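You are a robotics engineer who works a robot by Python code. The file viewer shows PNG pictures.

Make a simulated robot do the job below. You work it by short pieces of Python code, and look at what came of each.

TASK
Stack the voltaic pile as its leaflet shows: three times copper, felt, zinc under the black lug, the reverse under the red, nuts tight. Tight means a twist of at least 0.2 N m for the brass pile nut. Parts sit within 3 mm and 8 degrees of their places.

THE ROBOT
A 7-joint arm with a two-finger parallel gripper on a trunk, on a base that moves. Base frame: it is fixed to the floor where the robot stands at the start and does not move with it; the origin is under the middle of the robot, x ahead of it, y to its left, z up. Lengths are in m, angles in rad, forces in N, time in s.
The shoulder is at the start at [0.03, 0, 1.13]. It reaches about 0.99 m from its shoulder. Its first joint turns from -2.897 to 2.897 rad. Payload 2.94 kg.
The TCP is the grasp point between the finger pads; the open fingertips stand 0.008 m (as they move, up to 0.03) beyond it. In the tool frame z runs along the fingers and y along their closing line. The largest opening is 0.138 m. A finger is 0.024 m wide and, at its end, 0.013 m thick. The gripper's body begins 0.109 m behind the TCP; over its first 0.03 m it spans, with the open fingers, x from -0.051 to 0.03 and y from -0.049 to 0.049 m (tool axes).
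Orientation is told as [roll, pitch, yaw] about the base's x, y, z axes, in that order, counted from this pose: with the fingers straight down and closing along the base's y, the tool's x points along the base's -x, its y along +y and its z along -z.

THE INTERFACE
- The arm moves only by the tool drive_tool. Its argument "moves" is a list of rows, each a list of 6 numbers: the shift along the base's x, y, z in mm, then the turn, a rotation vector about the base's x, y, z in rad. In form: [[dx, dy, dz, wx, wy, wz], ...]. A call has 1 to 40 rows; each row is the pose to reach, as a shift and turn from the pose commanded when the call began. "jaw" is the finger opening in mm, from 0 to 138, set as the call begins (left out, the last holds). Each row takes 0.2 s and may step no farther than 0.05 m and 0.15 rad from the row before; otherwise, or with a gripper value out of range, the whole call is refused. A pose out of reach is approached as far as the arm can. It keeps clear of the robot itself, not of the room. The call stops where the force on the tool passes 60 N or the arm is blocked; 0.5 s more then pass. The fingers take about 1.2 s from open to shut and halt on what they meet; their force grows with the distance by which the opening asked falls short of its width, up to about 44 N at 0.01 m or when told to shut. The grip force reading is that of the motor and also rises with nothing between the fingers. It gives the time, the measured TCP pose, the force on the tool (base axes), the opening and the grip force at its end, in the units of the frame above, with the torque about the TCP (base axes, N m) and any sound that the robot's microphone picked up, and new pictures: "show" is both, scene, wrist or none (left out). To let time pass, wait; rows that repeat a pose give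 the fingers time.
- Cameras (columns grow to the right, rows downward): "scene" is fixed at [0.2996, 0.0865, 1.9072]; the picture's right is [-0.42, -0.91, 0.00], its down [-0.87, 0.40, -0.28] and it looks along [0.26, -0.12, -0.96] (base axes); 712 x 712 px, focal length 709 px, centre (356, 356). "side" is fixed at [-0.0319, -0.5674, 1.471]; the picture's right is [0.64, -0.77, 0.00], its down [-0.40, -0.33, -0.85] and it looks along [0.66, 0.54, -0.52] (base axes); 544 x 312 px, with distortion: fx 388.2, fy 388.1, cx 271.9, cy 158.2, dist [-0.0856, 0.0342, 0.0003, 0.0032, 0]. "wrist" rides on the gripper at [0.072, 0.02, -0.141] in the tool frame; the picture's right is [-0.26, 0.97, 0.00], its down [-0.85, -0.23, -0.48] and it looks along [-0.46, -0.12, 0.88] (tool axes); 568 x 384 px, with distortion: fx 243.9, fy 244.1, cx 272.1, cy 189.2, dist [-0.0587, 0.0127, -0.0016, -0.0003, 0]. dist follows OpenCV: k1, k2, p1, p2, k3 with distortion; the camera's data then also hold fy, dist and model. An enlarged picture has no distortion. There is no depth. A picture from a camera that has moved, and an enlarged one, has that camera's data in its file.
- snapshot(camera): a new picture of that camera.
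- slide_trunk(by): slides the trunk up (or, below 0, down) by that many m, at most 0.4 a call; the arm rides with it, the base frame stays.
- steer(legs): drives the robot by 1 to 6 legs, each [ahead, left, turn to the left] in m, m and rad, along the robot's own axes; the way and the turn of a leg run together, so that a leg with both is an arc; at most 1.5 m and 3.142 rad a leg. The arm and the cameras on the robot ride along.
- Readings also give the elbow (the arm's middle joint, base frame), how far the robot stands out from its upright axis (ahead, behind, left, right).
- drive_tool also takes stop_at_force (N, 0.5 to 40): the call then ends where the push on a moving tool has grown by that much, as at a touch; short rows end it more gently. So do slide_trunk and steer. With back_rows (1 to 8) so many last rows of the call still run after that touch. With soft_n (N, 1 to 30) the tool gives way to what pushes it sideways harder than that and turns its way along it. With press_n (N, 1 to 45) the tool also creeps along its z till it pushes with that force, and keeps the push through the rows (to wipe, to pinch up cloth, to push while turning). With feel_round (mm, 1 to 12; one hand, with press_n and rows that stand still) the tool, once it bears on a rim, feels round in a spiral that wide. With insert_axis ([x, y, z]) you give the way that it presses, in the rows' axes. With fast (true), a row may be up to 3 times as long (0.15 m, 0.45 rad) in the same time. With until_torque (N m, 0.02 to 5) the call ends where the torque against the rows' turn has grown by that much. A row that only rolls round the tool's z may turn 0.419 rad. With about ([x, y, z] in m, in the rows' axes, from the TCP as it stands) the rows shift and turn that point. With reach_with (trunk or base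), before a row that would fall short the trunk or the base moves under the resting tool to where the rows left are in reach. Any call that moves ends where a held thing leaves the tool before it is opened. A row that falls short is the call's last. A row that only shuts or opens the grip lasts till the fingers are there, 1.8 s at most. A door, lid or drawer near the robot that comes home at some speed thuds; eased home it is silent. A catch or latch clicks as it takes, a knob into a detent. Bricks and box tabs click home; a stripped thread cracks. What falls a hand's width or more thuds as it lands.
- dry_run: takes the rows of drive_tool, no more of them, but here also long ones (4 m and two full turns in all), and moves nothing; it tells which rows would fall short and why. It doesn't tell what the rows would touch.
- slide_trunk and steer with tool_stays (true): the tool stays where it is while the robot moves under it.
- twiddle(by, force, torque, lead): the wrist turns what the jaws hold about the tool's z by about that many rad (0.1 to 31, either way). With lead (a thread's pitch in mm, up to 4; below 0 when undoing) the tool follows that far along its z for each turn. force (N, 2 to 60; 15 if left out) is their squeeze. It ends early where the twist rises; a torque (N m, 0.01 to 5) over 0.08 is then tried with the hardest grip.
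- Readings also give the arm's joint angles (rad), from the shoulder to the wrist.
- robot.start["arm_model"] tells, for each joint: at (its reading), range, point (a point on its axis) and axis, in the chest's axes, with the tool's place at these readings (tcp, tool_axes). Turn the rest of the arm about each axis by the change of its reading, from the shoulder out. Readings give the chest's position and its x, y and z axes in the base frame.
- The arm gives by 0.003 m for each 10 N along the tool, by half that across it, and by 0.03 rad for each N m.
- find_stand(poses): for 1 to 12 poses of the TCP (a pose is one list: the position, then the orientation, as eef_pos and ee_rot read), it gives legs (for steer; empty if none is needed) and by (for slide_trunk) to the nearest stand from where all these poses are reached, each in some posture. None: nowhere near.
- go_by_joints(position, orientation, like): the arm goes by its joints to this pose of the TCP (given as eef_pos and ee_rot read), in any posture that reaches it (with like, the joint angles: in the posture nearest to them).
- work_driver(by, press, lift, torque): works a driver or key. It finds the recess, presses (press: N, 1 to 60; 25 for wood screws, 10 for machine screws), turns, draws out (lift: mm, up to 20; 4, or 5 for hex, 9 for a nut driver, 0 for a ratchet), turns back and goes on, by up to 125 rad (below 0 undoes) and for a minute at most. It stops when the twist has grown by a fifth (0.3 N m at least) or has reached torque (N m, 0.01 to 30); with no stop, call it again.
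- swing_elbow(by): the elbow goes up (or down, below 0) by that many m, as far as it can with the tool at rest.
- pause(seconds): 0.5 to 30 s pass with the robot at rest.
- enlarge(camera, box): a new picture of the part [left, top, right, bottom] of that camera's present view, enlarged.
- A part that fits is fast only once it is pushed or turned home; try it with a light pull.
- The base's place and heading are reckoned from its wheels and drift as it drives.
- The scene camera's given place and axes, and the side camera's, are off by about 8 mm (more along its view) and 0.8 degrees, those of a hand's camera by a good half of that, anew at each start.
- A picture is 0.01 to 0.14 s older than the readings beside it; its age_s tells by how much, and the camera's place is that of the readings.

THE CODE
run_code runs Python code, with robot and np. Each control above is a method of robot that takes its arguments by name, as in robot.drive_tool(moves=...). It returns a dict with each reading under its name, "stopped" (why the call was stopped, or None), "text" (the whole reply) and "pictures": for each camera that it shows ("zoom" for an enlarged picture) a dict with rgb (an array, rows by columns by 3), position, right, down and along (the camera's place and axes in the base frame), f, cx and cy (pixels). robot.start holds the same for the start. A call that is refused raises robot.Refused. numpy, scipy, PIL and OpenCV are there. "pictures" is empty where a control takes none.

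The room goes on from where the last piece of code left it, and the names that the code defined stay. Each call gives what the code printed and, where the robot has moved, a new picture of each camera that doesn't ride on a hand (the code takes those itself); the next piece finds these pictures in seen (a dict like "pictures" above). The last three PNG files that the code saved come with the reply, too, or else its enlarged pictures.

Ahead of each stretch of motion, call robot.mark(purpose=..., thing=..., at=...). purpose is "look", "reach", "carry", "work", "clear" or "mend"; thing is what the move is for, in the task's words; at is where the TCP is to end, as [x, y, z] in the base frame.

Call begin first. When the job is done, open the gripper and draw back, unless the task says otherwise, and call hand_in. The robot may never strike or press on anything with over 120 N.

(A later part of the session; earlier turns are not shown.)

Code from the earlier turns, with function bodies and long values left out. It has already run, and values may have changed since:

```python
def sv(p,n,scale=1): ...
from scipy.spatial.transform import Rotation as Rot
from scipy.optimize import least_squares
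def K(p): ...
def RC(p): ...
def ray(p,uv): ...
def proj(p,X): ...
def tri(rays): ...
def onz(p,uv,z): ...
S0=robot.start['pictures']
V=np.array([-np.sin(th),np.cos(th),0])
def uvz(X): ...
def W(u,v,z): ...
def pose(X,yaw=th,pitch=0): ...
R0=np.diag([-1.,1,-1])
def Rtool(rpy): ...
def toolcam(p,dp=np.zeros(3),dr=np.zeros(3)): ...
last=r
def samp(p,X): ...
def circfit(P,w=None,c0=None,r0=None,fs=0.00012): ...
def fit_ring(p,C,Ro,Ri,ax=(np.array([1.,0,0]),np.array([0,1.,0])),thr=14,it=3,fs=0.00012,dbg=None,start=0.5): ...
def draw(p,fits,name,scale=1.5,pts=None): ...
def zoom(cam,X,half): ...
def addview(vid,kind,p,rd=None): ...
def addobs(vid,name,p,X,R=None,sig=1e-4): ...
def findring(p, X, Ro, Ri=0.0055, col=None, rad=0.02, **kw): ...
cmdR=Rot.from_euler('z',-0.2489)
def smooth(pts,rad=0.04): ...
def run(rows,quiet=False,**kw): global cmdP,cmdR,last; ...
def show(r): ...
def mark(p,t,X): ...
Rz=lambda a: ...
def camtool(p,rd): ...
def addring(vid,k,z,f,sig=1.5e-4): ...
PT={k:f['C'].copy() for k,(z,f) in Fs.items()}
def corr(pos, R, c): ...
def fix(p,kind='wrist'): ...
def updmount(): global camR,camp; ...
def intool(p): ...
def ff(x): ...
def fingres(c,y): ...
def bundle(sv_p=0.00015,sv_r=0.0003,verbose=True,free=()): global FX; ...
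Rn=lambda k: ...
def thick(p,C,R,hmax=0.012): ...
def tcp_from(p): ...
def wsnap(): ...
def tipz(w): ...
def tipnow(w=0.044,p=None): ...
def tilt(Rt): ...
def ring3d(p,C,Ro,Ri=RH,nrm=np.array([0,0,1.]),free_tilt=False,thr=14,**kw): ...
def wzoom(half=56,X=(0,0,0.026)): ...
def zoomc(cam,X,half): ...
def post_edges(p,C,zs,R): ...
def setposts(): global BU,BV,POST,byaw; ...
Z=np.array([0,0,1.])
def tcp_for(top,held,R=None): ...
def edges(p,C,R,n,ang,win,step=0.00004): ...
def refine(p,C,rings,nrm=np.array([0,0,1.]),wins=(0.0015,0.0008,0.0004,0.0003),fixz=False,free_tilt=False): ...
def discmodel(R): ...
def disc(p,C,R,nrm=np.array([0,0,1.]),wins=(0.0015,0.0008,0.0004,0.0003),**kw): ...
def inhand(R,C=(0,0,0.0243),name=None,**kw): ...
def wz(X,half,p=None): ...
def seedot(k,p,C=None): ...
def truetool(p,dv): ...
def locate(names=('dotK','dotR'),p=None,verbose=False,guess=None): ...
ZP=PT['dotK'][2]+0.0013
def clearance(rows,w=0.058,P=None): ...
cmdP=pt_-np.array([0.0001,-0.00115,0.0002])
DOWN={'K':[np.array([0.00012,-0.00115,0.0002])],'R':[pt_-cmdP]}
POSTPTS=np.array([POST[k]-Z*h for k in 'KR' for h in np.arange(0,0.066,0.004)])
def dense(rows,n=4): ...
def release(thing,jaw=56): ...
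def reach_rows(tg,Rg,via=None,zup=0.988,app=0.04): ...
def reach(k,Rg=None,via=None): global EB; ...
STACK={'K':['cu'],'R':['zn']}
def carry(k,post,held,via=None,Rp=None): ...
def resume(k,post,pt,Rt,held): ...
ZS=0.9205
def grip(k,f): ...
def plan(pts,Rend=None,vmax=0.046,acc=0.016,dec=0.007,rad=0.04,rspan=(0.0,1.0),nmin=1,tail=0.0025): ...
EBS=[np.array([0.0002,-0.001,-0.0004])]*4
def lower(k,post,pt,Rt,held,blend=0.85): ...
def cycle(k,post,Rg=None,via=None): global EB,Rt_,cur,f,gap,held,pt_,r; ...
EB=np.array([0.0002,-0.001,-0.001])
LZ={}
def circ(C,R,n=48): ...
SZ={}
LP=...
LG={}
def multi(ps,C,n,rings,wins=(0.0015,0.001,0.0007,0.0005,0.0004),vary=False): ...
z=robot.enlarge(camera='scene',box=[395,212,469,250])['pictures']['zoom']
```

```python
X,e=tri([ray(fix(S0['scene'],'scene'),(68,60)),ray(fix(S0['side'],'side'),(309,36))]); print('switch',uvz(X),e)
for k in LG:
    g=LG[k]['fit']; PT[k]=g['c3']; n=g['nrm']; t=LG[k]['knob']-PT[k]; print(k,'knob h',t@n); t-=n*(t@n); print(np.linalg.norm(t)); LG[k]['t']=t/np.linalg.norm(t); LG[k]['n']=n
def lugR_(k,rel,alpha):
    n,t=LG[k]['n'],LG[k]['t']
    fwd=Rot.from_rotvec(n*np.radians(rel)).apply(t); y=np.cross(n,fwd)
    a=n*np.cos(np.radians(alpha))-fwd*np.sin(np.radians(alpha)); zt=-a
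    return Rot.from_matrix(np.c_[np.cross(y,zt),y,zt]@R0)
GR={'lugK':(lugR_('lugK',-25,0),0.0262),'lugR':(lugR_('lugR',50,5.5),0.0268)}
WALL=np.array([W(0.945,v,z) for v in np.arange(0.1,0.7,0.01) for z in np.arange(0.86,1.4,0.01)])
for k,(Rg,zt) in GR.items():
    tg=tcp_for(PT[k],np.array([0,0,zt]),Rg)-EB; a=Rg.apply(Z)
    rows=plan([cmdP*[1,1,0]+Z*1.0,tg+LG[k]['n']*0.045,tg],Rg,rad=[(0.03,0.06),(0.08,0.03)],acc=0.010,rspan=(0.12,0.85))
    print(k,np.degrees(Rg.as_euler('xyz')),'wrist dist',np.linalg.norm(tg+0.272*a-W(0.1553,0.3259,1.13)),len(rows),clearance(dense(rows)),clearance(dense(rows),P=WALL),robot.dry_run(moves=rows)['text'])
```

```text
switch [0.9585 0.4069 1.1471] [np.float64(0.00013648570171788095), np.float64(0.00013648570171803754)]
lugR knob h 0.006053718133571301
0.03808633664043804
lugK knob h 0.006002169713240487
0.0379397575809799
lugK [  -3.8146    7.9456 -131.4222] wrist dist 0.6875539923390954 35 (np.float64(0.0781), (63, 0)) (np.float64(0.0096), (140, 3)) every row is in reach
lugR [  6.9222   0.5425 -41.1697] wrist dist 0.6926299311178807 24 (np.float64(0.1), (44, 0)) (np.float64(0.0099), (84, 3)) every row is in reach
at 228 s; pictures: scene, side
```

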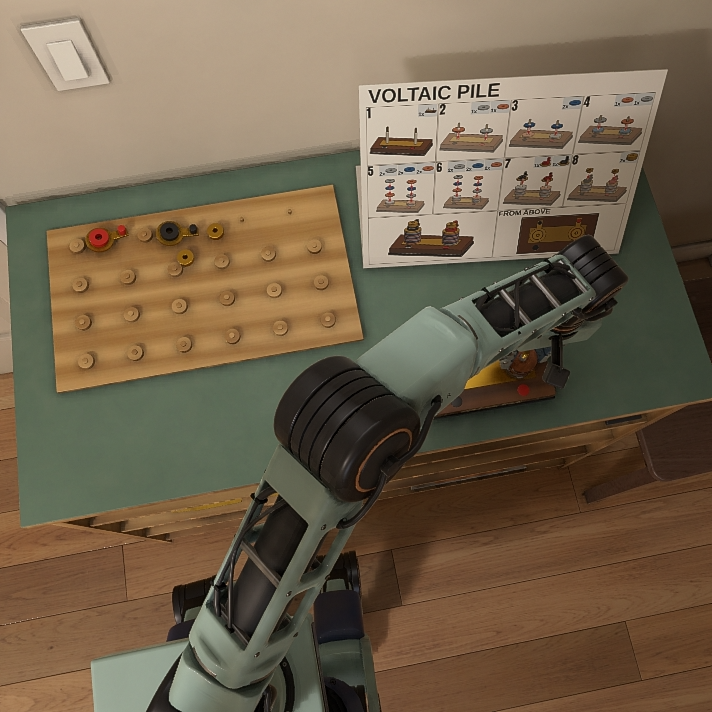

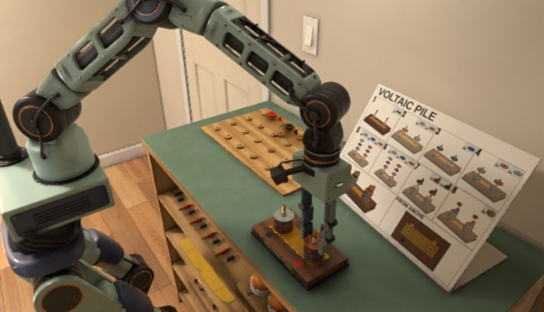

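```python
def plan(pts,Rend=None,vmax=0.046,acc=0.016,dec=0.007,rad=0.04,rspan=(0.0,1.0),nmin=1):
    P,s=smooth([cmdP]+list(pts),rad); L=s[-1]
    w=np.zeros(3) if Rend is None else (Rend*cmdR.inv()).as_rotvec()
    g=np.linspace(0,L,4001); gm=(g[1:]+g[:-1])/2
    x=(gm/L-rspan[0])/(rspan[1]-rspan[0]); rate=np.clip(np.minimum(x,1-x)/0.15,0,1); F=np.r_[0,np.cumsum(rate)]; F/=F[-1]
    v=np.minimum(vmax,np.minimum(np.sqrt(2*acc*gm),np.sqrt(2*dec*(L-gm))))
    v=np.minimum(v,0.0015+0.75*(L-gm)); v=np.minimum(v,0.142/np.maximum(np.diff(F)/np.diff(g)*np.linalg.norm(w),1e-9))
    t=np.r_[0,np.cumsum(np.diff(g)/np.maximum(v,1e-9))]
    n=max(nmin,int(np.ceil(t[-1]))); ss=np.interp(np.arange(1,n+1)/n*t[-1],t,g); fr=np.interp(ss,g,F)
    X=np.c_[[np.interp(ss,s,P[:,i]) for i in range(3)]].T
    return [[*map(float,(X[i]-cmdP)*1000),*map(float,fr[i]*w)] for i in range(n)]
def fingerclear(rows,w,P):
    m=9
    for r_ in dense(rows):
        pt=cmdP+r_[:3]/1000; Q=(P-pt)@((Rot.from_rotvec(r_[3:])*cmdR).as_matrix()@R0); Q[:,1]=abs(Q[:,1])
        m=min(m,np.linalg.norm(np.maximum(0,np.maximum(np.array([-.015,w/2,-.11])-Q,Q-np.array([.015,w/2+.024,.033]))),axis=1).min())
    return round(m,4)
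LUGM=[(0.015,0,'all',1),(0.0056,0,'all',1),(0.022,0.008,'near',1),(0.015,0.008,'near',0.7)]
def lughand(C,n,name=None,wins=(0.003,0.0015,0.0008,0.0005,0.0004),**kw):
    z=wzoom(62,np.array(C)+[-0.008,0,0]); q=intool(z)
    f=refine(q,C,LUGM[:2],np.array(n,float),wins[:2],**{k:v for k,v in kw.items() if k!='free_tilt'})
    f=refine(q,f['c3'],LUGM,f['nrm'],wins[2:],**kw); f['q']=q
    if name: draw(q,[f],name)
    return f
k='lugK'; Rg,zt=GR[k]
tg=tcp_for(PT[k],np.array([0,0,zt]),Rg)-np.mean(EBS[-6:],0)
rows=plan([cmdP*[1,1,0]+Z*1.0,tg+LG[k]['n']*0.05,tg],Rg,rad=[(0.03,0.06),(0.08,0.03)],acc=0.010,rspan=(0.07,0.94))
print(len(rows),clearance(dense(rows)),fingerclear(rows,0.05,POSTPTS),robot.dry_run(moves=rows)['text'],np.mean(EBS[-6:],0))
assert fingerclear(rows,0.05,POSTPTS)>0.012 and clearance(dense(rows))[0]>0.025
release('copper disc',jaw=50); STACK['R'].append('cu')
mark('reach','black lug',tg); r=run(rows)
nt=(cmdR.as_matrix()@R0).T@LG[k]['n']
f=lughand([0,0,zt],nt,'a.png',free_tilt=True); print(f['c3']*1000,f['nrm'],nt,f['good'])
sv(zoomc('side',PT[k],14),'b.png',2)
```

```text
24 (np.float64(0.0815), (42, 0)) 0.0179 every row is in reach [-0.0002 -0.0013 -0.0013]
t=233.5 uvz=[0.8429 0.3514 0.9018] err_mm=[ 0.7 -0.5  0. ] rerr=[ 0.     0.002 -0.001] F=[0.2, 0.6, 0.4] T=[-0.02, -0.03, 0.0] w=0.0501 g=0.0 chest=1.1298 stop=None {"joints allow a turn about the tool's z of": [1.222, -5.061]}
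[-1.3823 -0.8191 28.0218] [-0.0047 -0.0001 -1.    ] [-0. -0. -1.] [87, 108, 26, 17]
at 234 s; pictures: scene, side, a.png, b.png
```

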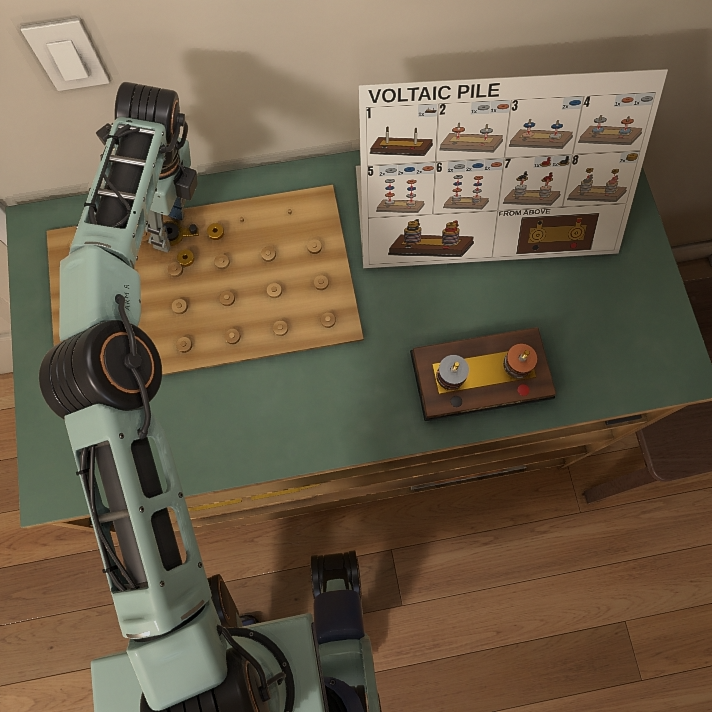

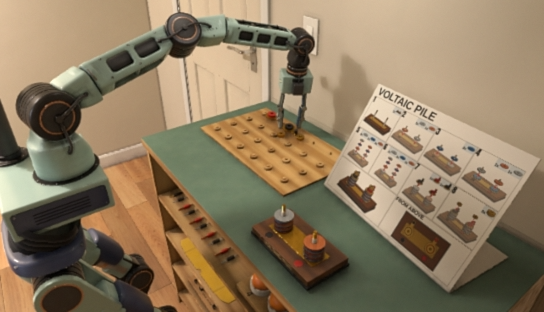

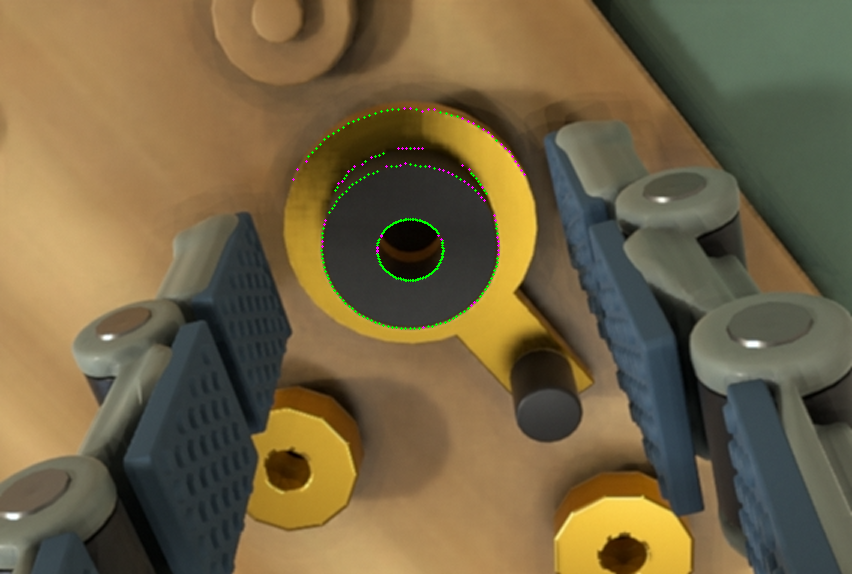

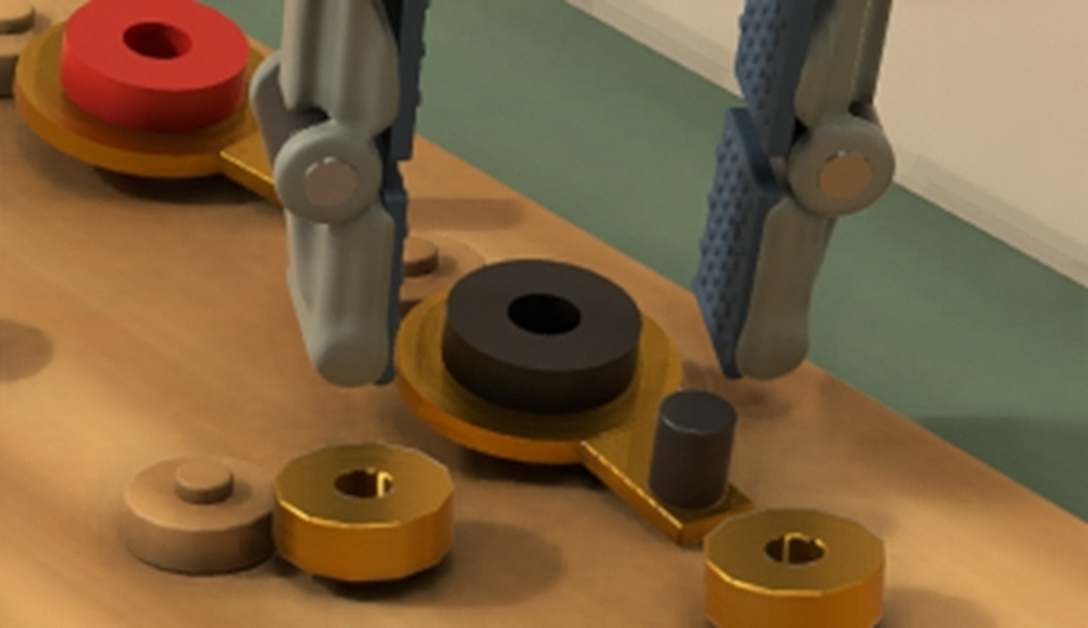

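```python
_,Rt=tcp_from(wsnap())
d=Rt@np.array([-0.001,-0.0006,0.0021])*1000
mark('reach','black lug',cmdP+d/1000)
r=run([[*map(float,d),0,0,0]],jaw=38,quiet=True)
r=run([[0,0,0,0,0,0]],jaw=23)
f=lughand([0,0,0.026],nt,'a.png',free_tilt=True); print(f['c3']*1000,f['nrm'],f['good'])
sv(zoomc('side',PT[k],14),'b.png',2)
```

```text
t=235.1 uvz=[0.8408 0.3504 0.8977] err_mm=[-0.6 -0.9 -1.9] rerr=[ 0.     0.002 -0.001] F=[-0.2, -0.1, 0.5] T=[-0.07, 0.0, 0.0] w=0.0281 g=18.8 chest=1.1298 stop=None {'mean force': [-0.14, 0.12, 0.16], "joints allow a turn about the tool's z of": [1.222, -5.061]}
[ 0.0074 -0.2288 25.7803] [-0.0066 -0.0023 -1.    ] [73, 99, 30, 31]
at 235 s; pictures: scene, side, a.png, b.png
```

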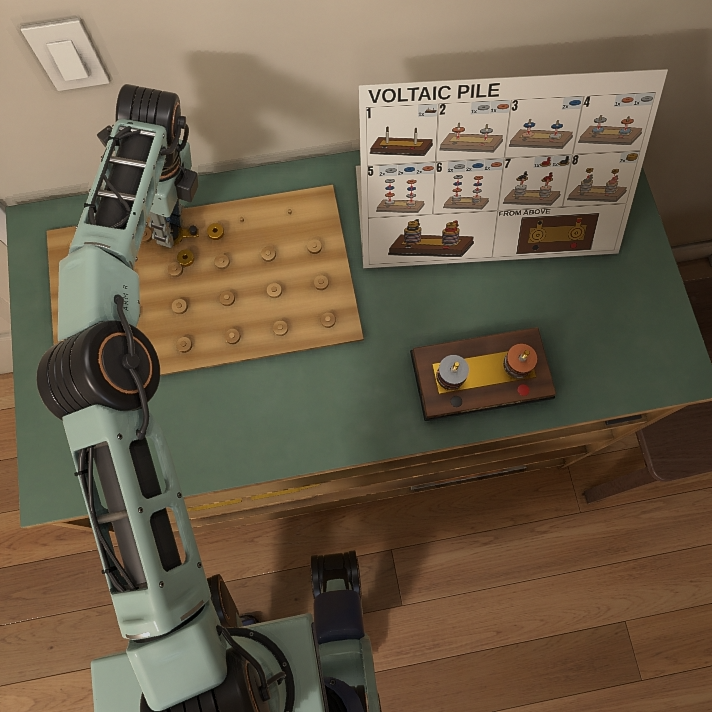

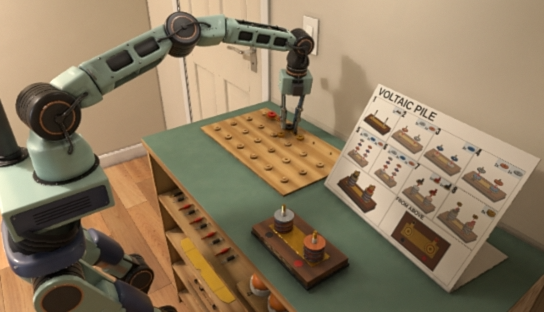

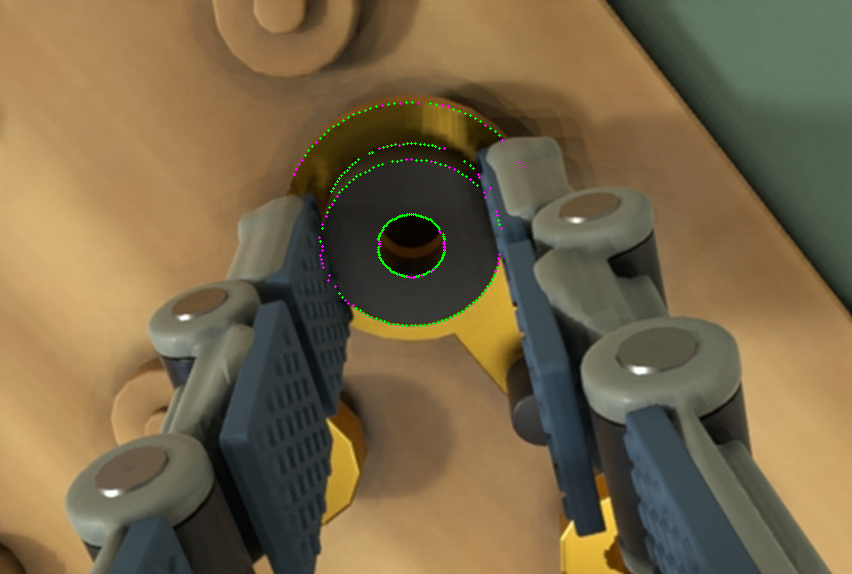

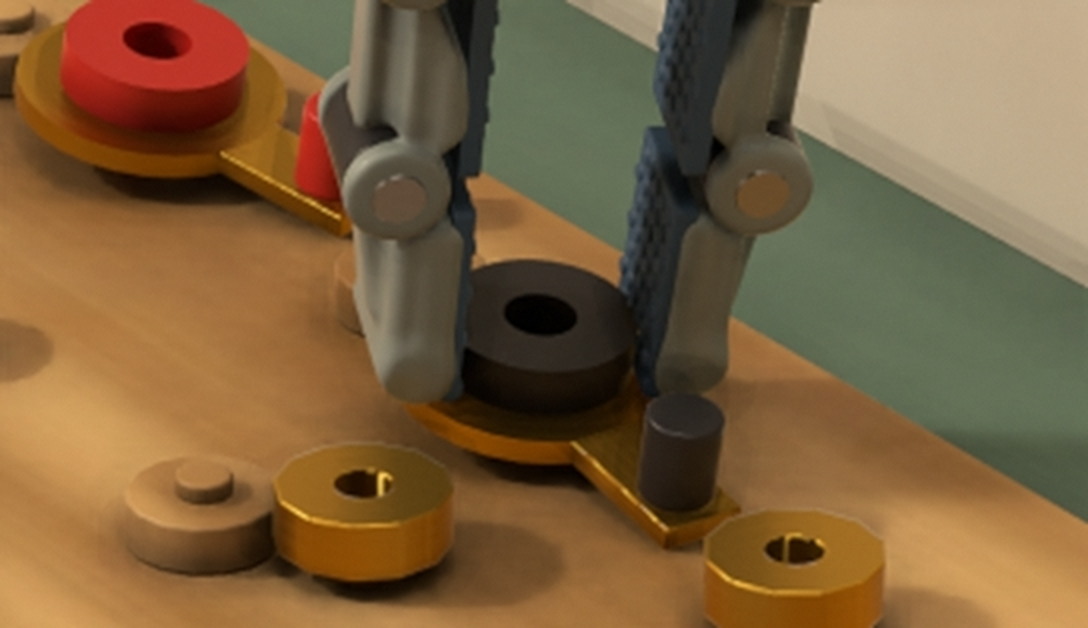

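```python
def onplane(q,uv,C,n):
    o,d=ray(q,uv); return o+d*((C-o)@n)/(d@n)
q=f['q']; Cp=f['c3']-0.008*f['nrm']
A=onplane(q,np.array((457,335))/1.5,Cp,f['nrm']); B=onplane(q,np.array((506,390))/1.5,Cp,f['nrm'])
tt=(B-A)/np.linalg.norm(B-A); texp=(GR['lugK'][0].as_matrix()@R0).T@LG['lugK']['t']; print(tt,texp,np.degrees(np.arccos(tt@texp)), np.cross(tt,A-Cp)@f['nrm'])
def placeR(n,t):
    n=n/np.linalg.norm(n); t=t-n*(t@n); t/=np.linalg.norm(t)
    Rt=np.c_[BU,np.cross(Z,BU),Z]@np.c_[t,np.cross(n,t),n].T
    return Rot.from_matrix(Rt@R0)
def carry_lug(k,post,c,n,t,thing):
    Rp=placeR(n,t); tg=tcp_for(POST[post]+Z*0.018,c,Rp)-np.mean(DOWN[post][-4:],0)
    rows=plan([cmdP+LG[k]['n']*0.095,tg+Z*0.03,tg],Rp,rad=[(0.07,0.10),(0.08,0.024)],acc=0.006,rspan=(0.07,0.92))
    print(len(rows),np.degrees(Rp.as_euler('xyz')),clearance(dense(rows),w=0.06),np.round(rows[:4],2).tolist(),robot.dry_run(moves=rows)['text'])
    m=9
    for r_ in dense(rows):
        pt=cmdP+r_[:3]/1000; Q=(POSTPTS-pt)@((Rot.from_rotvec(r_[3:])*cmdR).as_matrix()@R0)-c
        hgt=-(Q@n); rad=np.linalg.norm(Q+hgt[:,None]*n,axis=1); m=min(m,np.hypot(np.maximum(0,rad-0.05),np.maximum(0,hgt-0.012)).min())
    print('posts',m); assert m>0.004 and clearance(dense(rows),w=0.06)[0]>0.03
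    mark('carry',thing,tg); r=run(rows); return r
heldL=(f['c3'].copy(),np.array([-0.004,-0.001,-1.]),(tt+texp)/2)
r=carry_lug('lugK','K',*heldL,'black lug')
pt_,Rt_=locate(verbose=True); f=lughand(heldL[0],heldL[1],'a.png',wins=(0.0015,0.001,0.0006,0.0004,0.0004),free_tilt=True); print(f['c3']*1000,f['nrm'],f['good'],Rt_@f['nrm'])
print('lug-post',uvz(pt_+Rt_@f['c3']-POST['K'])*1000,'tcp-cmd',(pt_-cmdP)*1000,tilt(Rt_))
sv(zoomc('side',POST['K'],22),'b.png',2); sv(zoomc('scene',PT['lugK'],56),'c.png',1.2)
```

```text
[-0.9145  0.4046  0.0051] [-0.9063  0.4226  0.    ] 1.1736927485135062 -0.006719462714366456
23 [ -0.0573  -0.2292 -39.6677] (np.float64(0.1236), (52, 0)) [[-0.13, -0.47, 3.13, -0.0, -0.0, 0.0], [-0.49, -1.75, 11.74, -0.0, -0.0, 0.0], [-1.11, -3.87, 25.83, -0.0, -0.0, 0.0], [-3.94, -8.13, 44.91, -0.0, -0.0, 0.0]] every row is in reach
posts 0.006000152999349726
t=240.0 uvz=[ 0.5211 -0.0396  0.9832] err_mm=[ 0.4 -0.5 -0.4] rerr=[ 0.001  0.006 -0.007] F=[-0.2, 1.0, -0.6] T=[0.0, 0.04, 0.0] w=0.0281 g=18.4 chest=1.1303 stop=None {"joints allow a turn about the tool's z of": [4.189, -3.491]}
   dotK [103] True
   dotR [107] True
   dv [-0.2763 -0.0635  0.4736 -0.11    0.2057 -0.3481] res [-0.1  0.3  0.  -0.3]
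[-0.0489 -0.2525 25.8032] [-0.0074 -0.0084 -0.9999] [77, 9, 31, 34] [ 0.003  -0.0071  1.    ]
lug-post [ 0.9074  0.5651 17.4844] tcp-cmd [ 0.6907 -0.752  -0.4939] [-0.0008  0.0051 -0.0051]
at 240 s; pictures: scene, side, a.png, b.png, c.png
```

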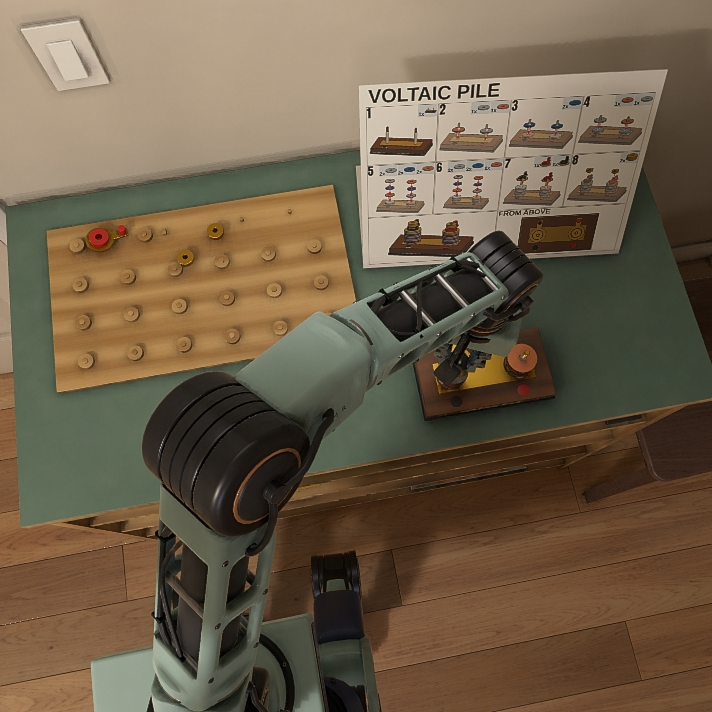

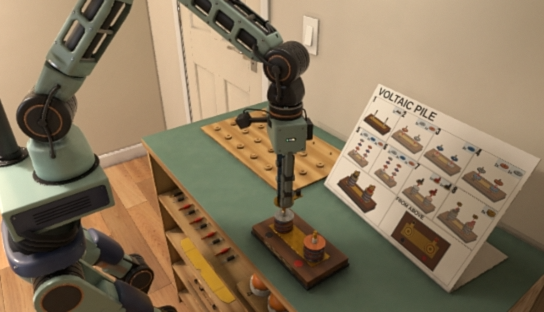

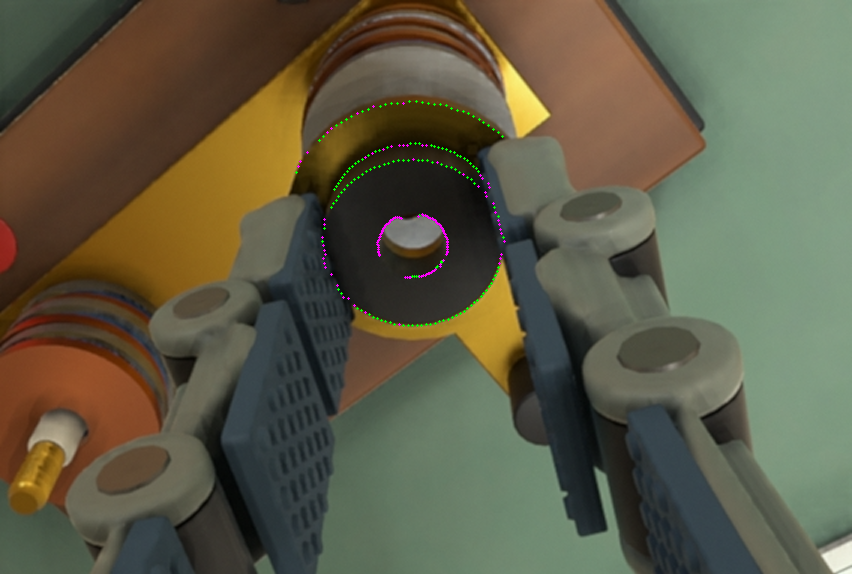

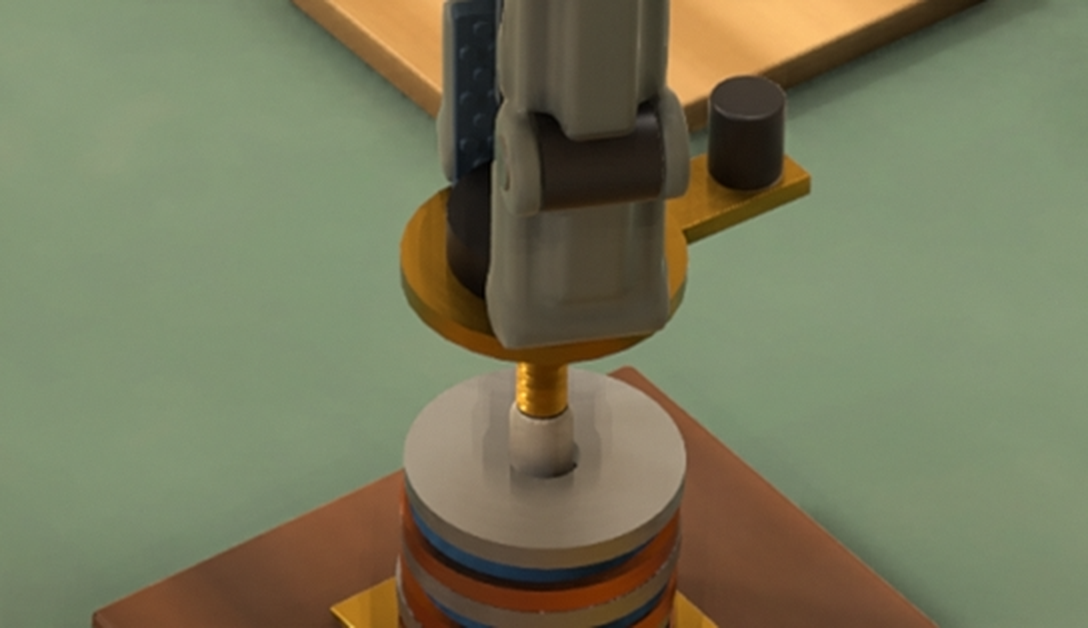

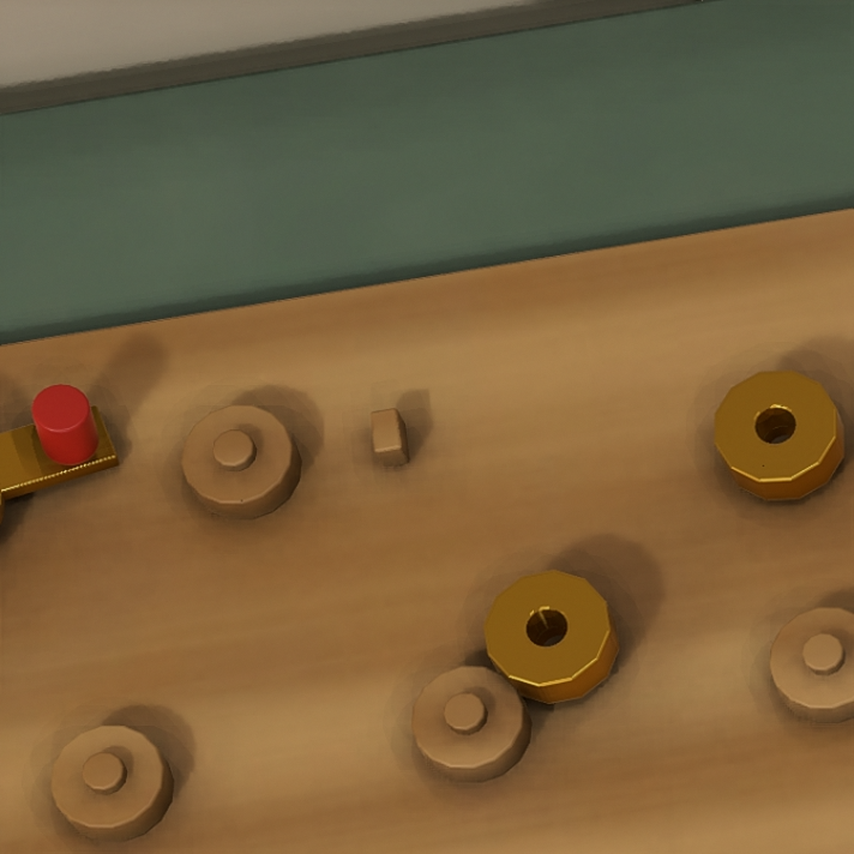

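```python
def lower_lug(post,pt,Rt,c,thing,blend=0.5):
    now=pt+Rt@c; e_now=pt-cmdP; e_exp=blend*np.mean(DOWN[post][-4:],0)+(1-blend)*e_now; e_exp[2]=0.0
    nom=now-e_now+e_exp; d=POST[post]-nom; dx,dy=map(float,d[:2]*1000); top=ZP+0.036
    dz=(top+0.0003+0.012-nom[2])*1000; zsh=(ZS+0.012-nom[2])*1000
    zs=list(np.linspace(-1.5,zsh+2.0,int(np.ceil((-1.5-zsh-2)/5))+1))+[zsh-1,(zsh-1+dz+1.5)/2,dz+1.5,dz]
    rows=[[dx,dy,float(zz),0,0,0] for zz in zs]; print('corr',round(dx,2),round(dy,2),np.round(zs,1))
    mark('carry',thing,cmdP+np.array(rows[-1][:3])/1000)
    P0=cmdP.copy(); r=run(rows,stop_at_force=4)
    pt2,Rt2=locate(); sv(wzoom(62),'c.png',1.3); gap=((pt2+Rt2@c)[2]-0.012-top)*1000
    if r['stopped'] is not None: globals()['cmdP']=np.r_[P0[:2]+d[:2],pt2[2]]
    print('lug-post uvz',uvz(pt2+Rt2@c-POST[post])*1000,'tcp-cmd',(pt2-cmdP)*1000,'gap',round(gap,2),tilt(Rt2))
    return gap,pt2,Rt2
gap,pt_,Rt_=lower_lug('K',pt_,Rt_,heldL[0],'black lug')
sv(zoomc('side',POST['K']-Z*0.02,22),'b.png',2)
```

```text
corr -0.43 -0.18 [ -1.5  -5.9 -10.2 -14.6 -19.  -23.3 -26.3 -29.3 -32.3 -33.8]
t=242.3 uvz=[ 0.5193 -0.04    0.9483] err_mm=[-1.1 -0.3 -1.5] rerr=[-0.001  0.003  0.   ] F=[-0.2, -0.4, 0.1] T=[-0.01, -0.01, -0.03] w=0.0281 g=18.4 chest=1.1297 stop=None {"joints allow a turn about the tool's z of": [4.189, -3.491]}
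lug-post uvz [ -0.3905  -0.5877 -16.6056] tcp-cmd [-0.496  -1.3513 -0.8057] gap -0.51 [-0.0033  0.0014  0.0006]
at 242 s; pictures: scene, side, c.png, b.png
```

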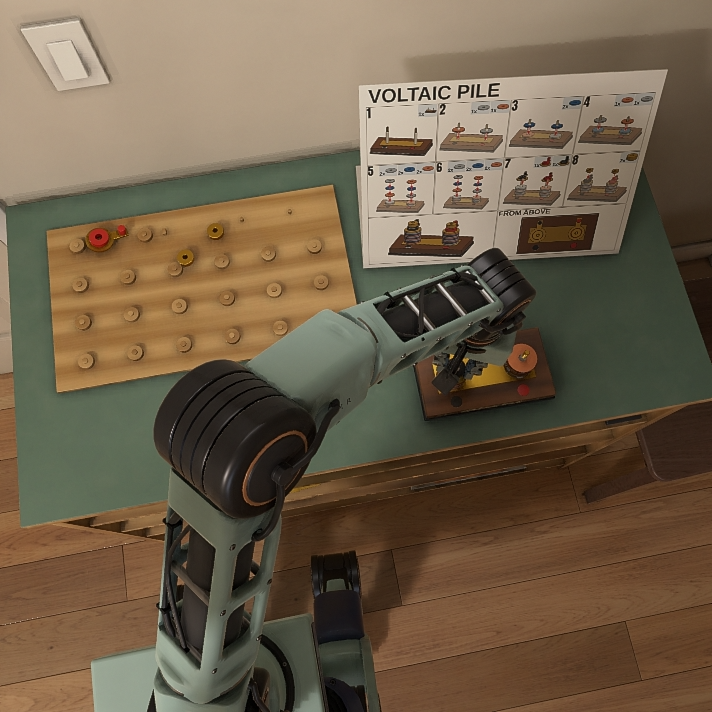

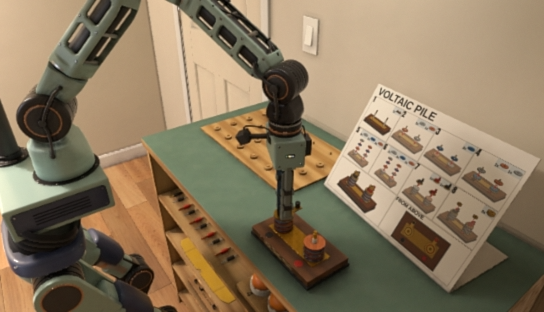

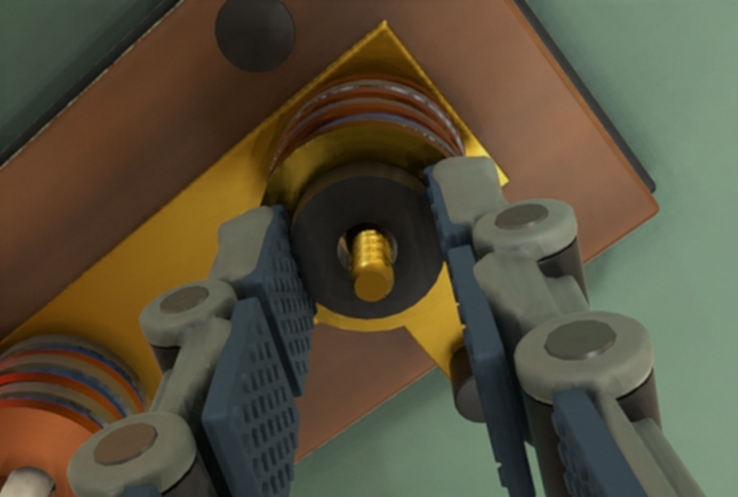

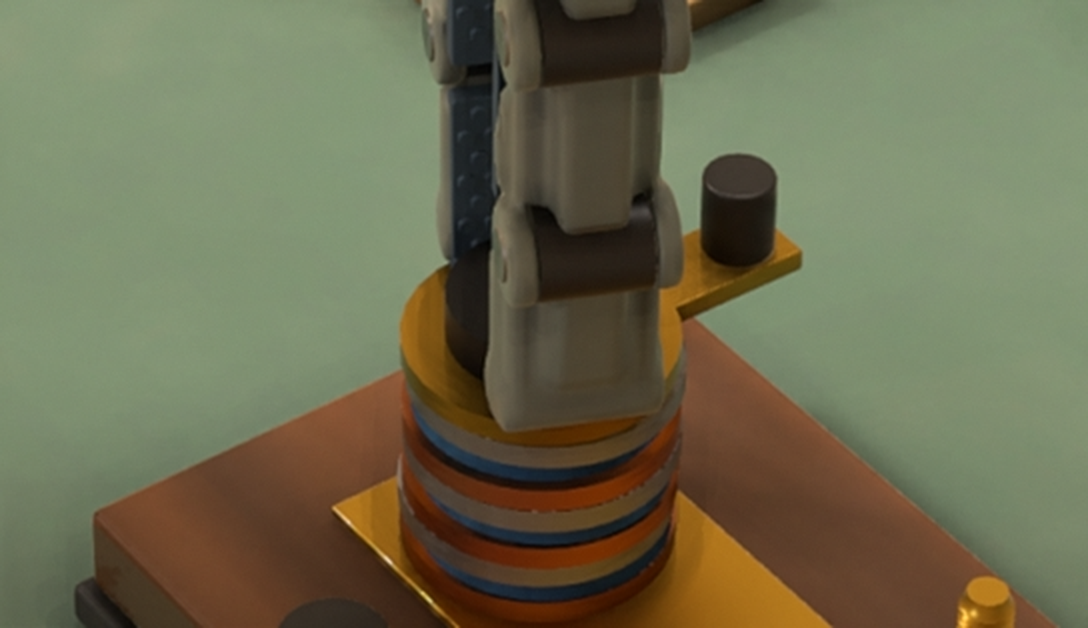

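```python
z=fix(zoomc('side',POST['K']-Z*0.02,22),'side'); kb=onz(z,(739/2,174/2),ZP+0.054)-POST['K']; print('knob',kb@BU,kb@BV,np.degrees(np.arctan2(kb@BV,kb@BU)))
assert abs(np.degrees(np.arctan2(kb@BV,kb@BU)))<3
k='lugR'; Rg,zt=GR[k]
tg=tcp_for(PT[k],np.array([0,0,zt]),Rg)-np.array([-0.0002,-0.0011,-0.0007])
rows=plan([cmdP*[1,1,0]+Z*1.005,tg+LG[k]['n']*0.05,tg],Rg,rad=[(0.03,0.06),(0.08,0.028)],acc=0.010,rspan=(0.12,0.85))
print(len(rows),clearance(dense(rows)),fingerclear(rows,0.044,POSTPTS),robot.dry_run(moves=rows)['text'])
assert fingerclear(rows,0.044,POSTPTS)>0.012 and clearance(dense(rows))[0]>0.025
release('black lug',jaw=44)
mark('reach','red lug',tg); r=run(rows)
nt=(cmdR.as_matrix()@R0).T@LG[k]['n']
f=lughand([0,0,zt],nt,'a.png',free_tilt=True); print(f['c3']*1000,f['nrm'],nt,f['good'])
sv(zoomc('side',PT[k],14),'b.png',2); sv(zoomc('scene',POST['K']-V*0.05-Z*0.03,62),'c.png',1.2)
```

```text
knob 0.03808790893030043 -1.0010131931704842e-06 -0.0015058277758785038
22 (np.float64(0.138), (37, 0)) 0.0192 every row is in reach
t=247.8 uvz=[0.85   0.4645 0.9025] err_mm=[-0.5 -1.2  0.3] rerr=[-0.004 -0.     0.001] F=[-0.5, -0.8, 2.9] T=[-0.07, 0.1, -0.01] w=0.0446 g=0.1 chest=1.1309 stop=None {"joints allow a turn about the tool's z of": [2.618, -3.665]}
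[4.6351 2.3863 5.5262] [-0.0725 -0.0071 -0.9973] [-0.0958 -0.     -0.9954] [14, 5, 4, 4]
at 248 s; pictures: scene, side, a.png, b.png, c.png
```

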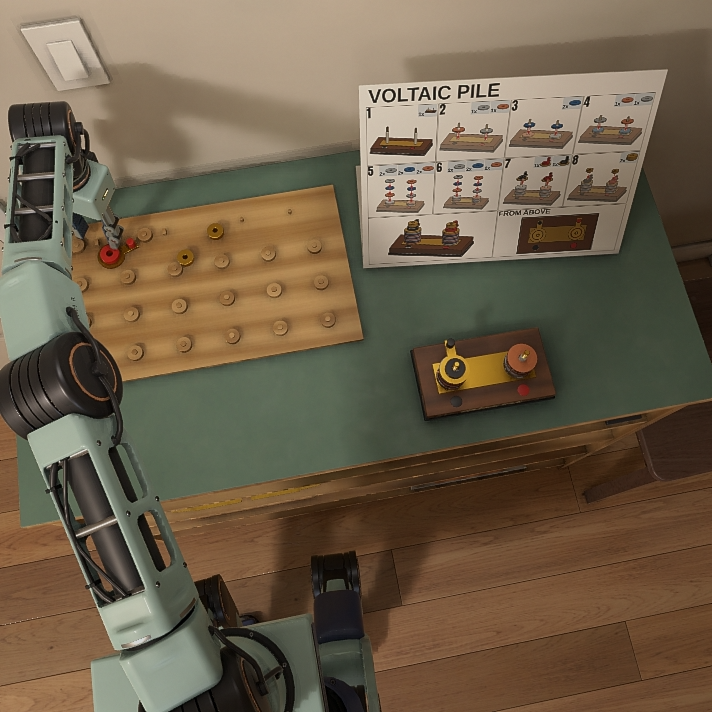

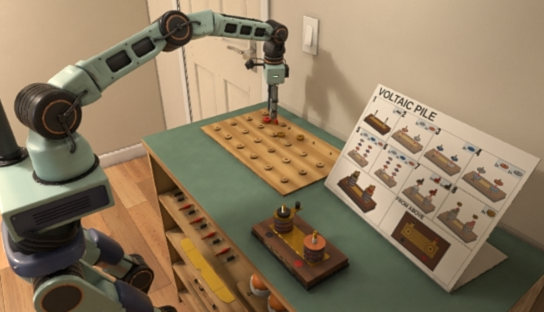

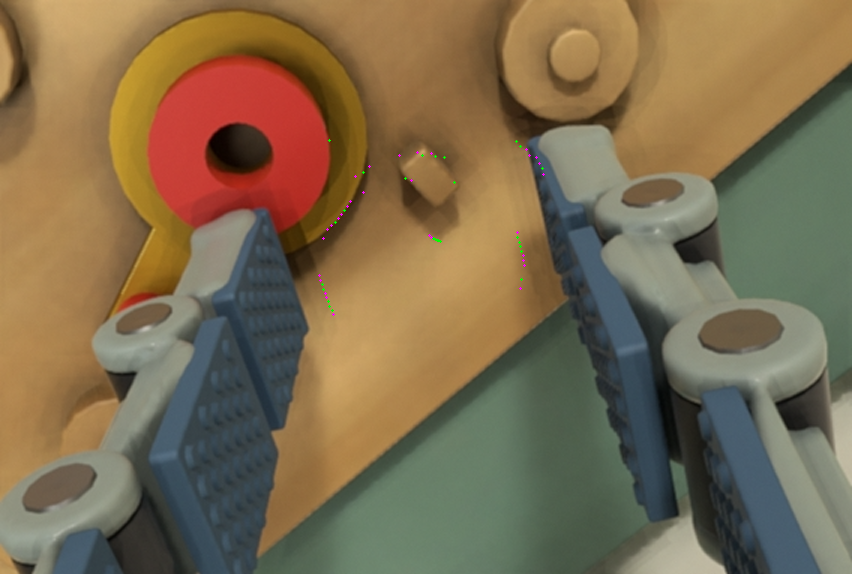

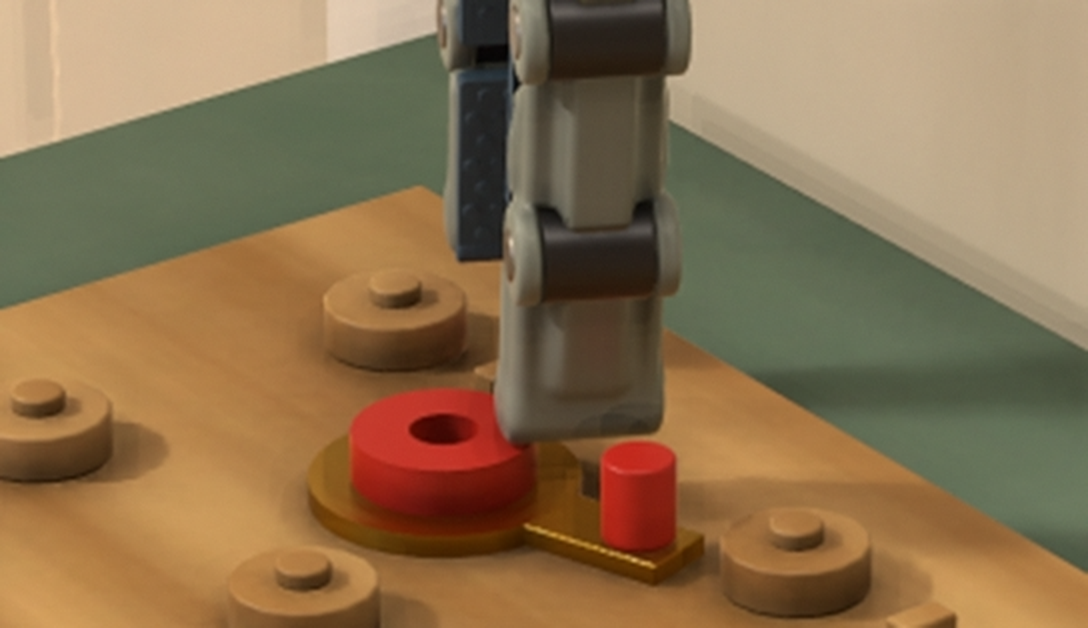

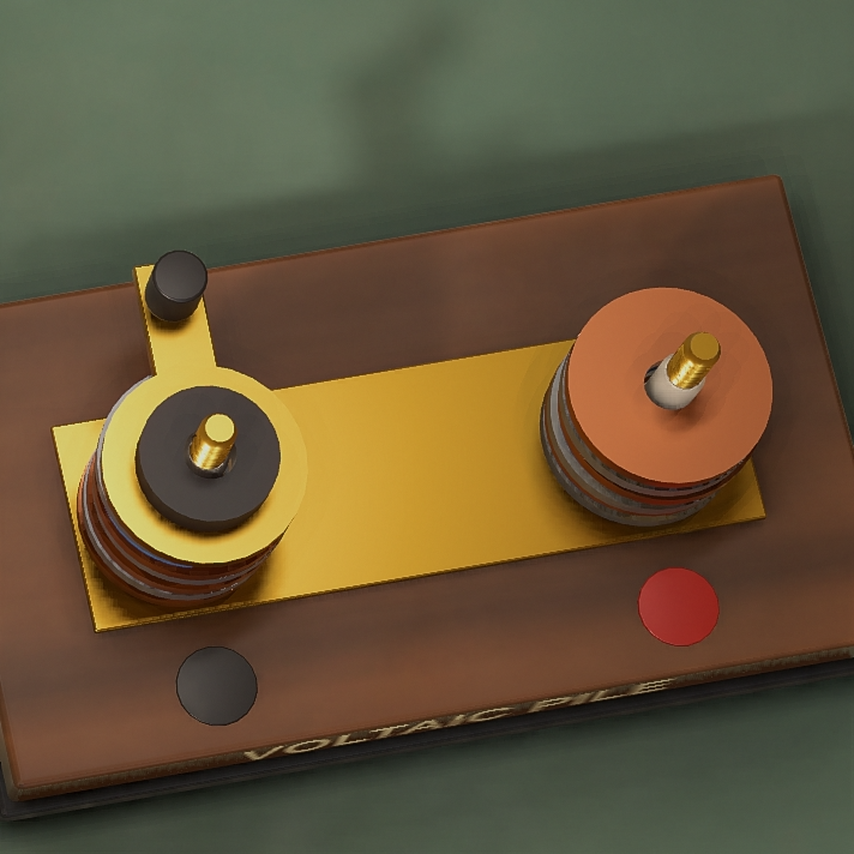

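```python
print(last['text'])
Rt=cmdR.as_matrix()@R0
for r_ in rows[-8:]:
    P=cmdP-np.array(rows[-1][:3])/1000+np.array(r_[:3])/1000; print(uvz(P-cmdP)*1000)
zs_=fix(zoomc('scene',W(0.825,0.44,0.865),45),'scene'); zd_=fix(zoomc('side',W(0.825,0.44,0.865),12),'side'); sv(zs_,'a.png',1.4); sv(zd_,'b.png',2)
C0=onz(fix(f['q'] and wzoom(62,np.array([0,0,zt])+[-0.008,0,0])),np.array((239,148))/1.5,0.8675); print(uvz(C0))
g=multi([zs_,zd_],C0,Z,[(0.015,0,'all',1),(0.0056,0,'all',1),(0.015,0.008,'near',1),(0.022,0.008,'all',1),(0.022,0.012,'near',1)],wins=(0.003,0.0015,0.001,0.0007,0.0005))
print(uvz(g['c3']),uvz(g['nrm']),g['good'])
draw(zs_,[dict(Po=P,ino=i) for P,i in g['per'][:5]],'a.png',1.4)
```

```text
t: 247.8
eef_pos: [0.94, 0.2336, 0.9025]
ee_rot: [0.118, 0.007, -0.718]
wrist_force: [-0.5, -0.8, 2.9]
torque: [-0.07, 0.1, -0.01]
width: 0.0446
grip_force: 0.1
joint angles: [-0.29, 1.208, -0.44, 0.672, 0.539, 1.272, 0.452]
elbow: [0.5787, 0.2755, 1.2295]
joints allow a turn about the tool's z of: [2.618, -3.665]
trunk travel left (down, up): [-0.351, 0.103]
robot x, y, heading: [0.2045, 0.2831, -0.25]
stands out: [0.773, 0.283, 0.283, 0.283]
chest position: [0.2036, 0.284, 1.1309]
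chest axes: [[0.9692, -0.2464, 0.0005], [0.2464, 0.9692, 0.0001], [-0.0005, 0.0, 1.0]]
[-43.6812 -76.2349  56.7202]
[-24.0102 -46.4193  52.0209]
[ -8.8306 -22.4201  43.8182]
[ 0.0672 -6.4281 30.1272]
[ 0.5972 -2.2639 14.4859]
[ 0.2494 -0.9453  6.0489]
[ 0.0798 -0.3027  1.9369]
[0. 0. 0.]
[0.8212 0.4561 0.8675]
[0.8229 0.4552 0.8675] [-0.0024  0.0019  1.    ] [84, 115, 51, 53, 26, 60, 75, 21, 32, 22]
at 248 s; pictures: b.png, a.png
```

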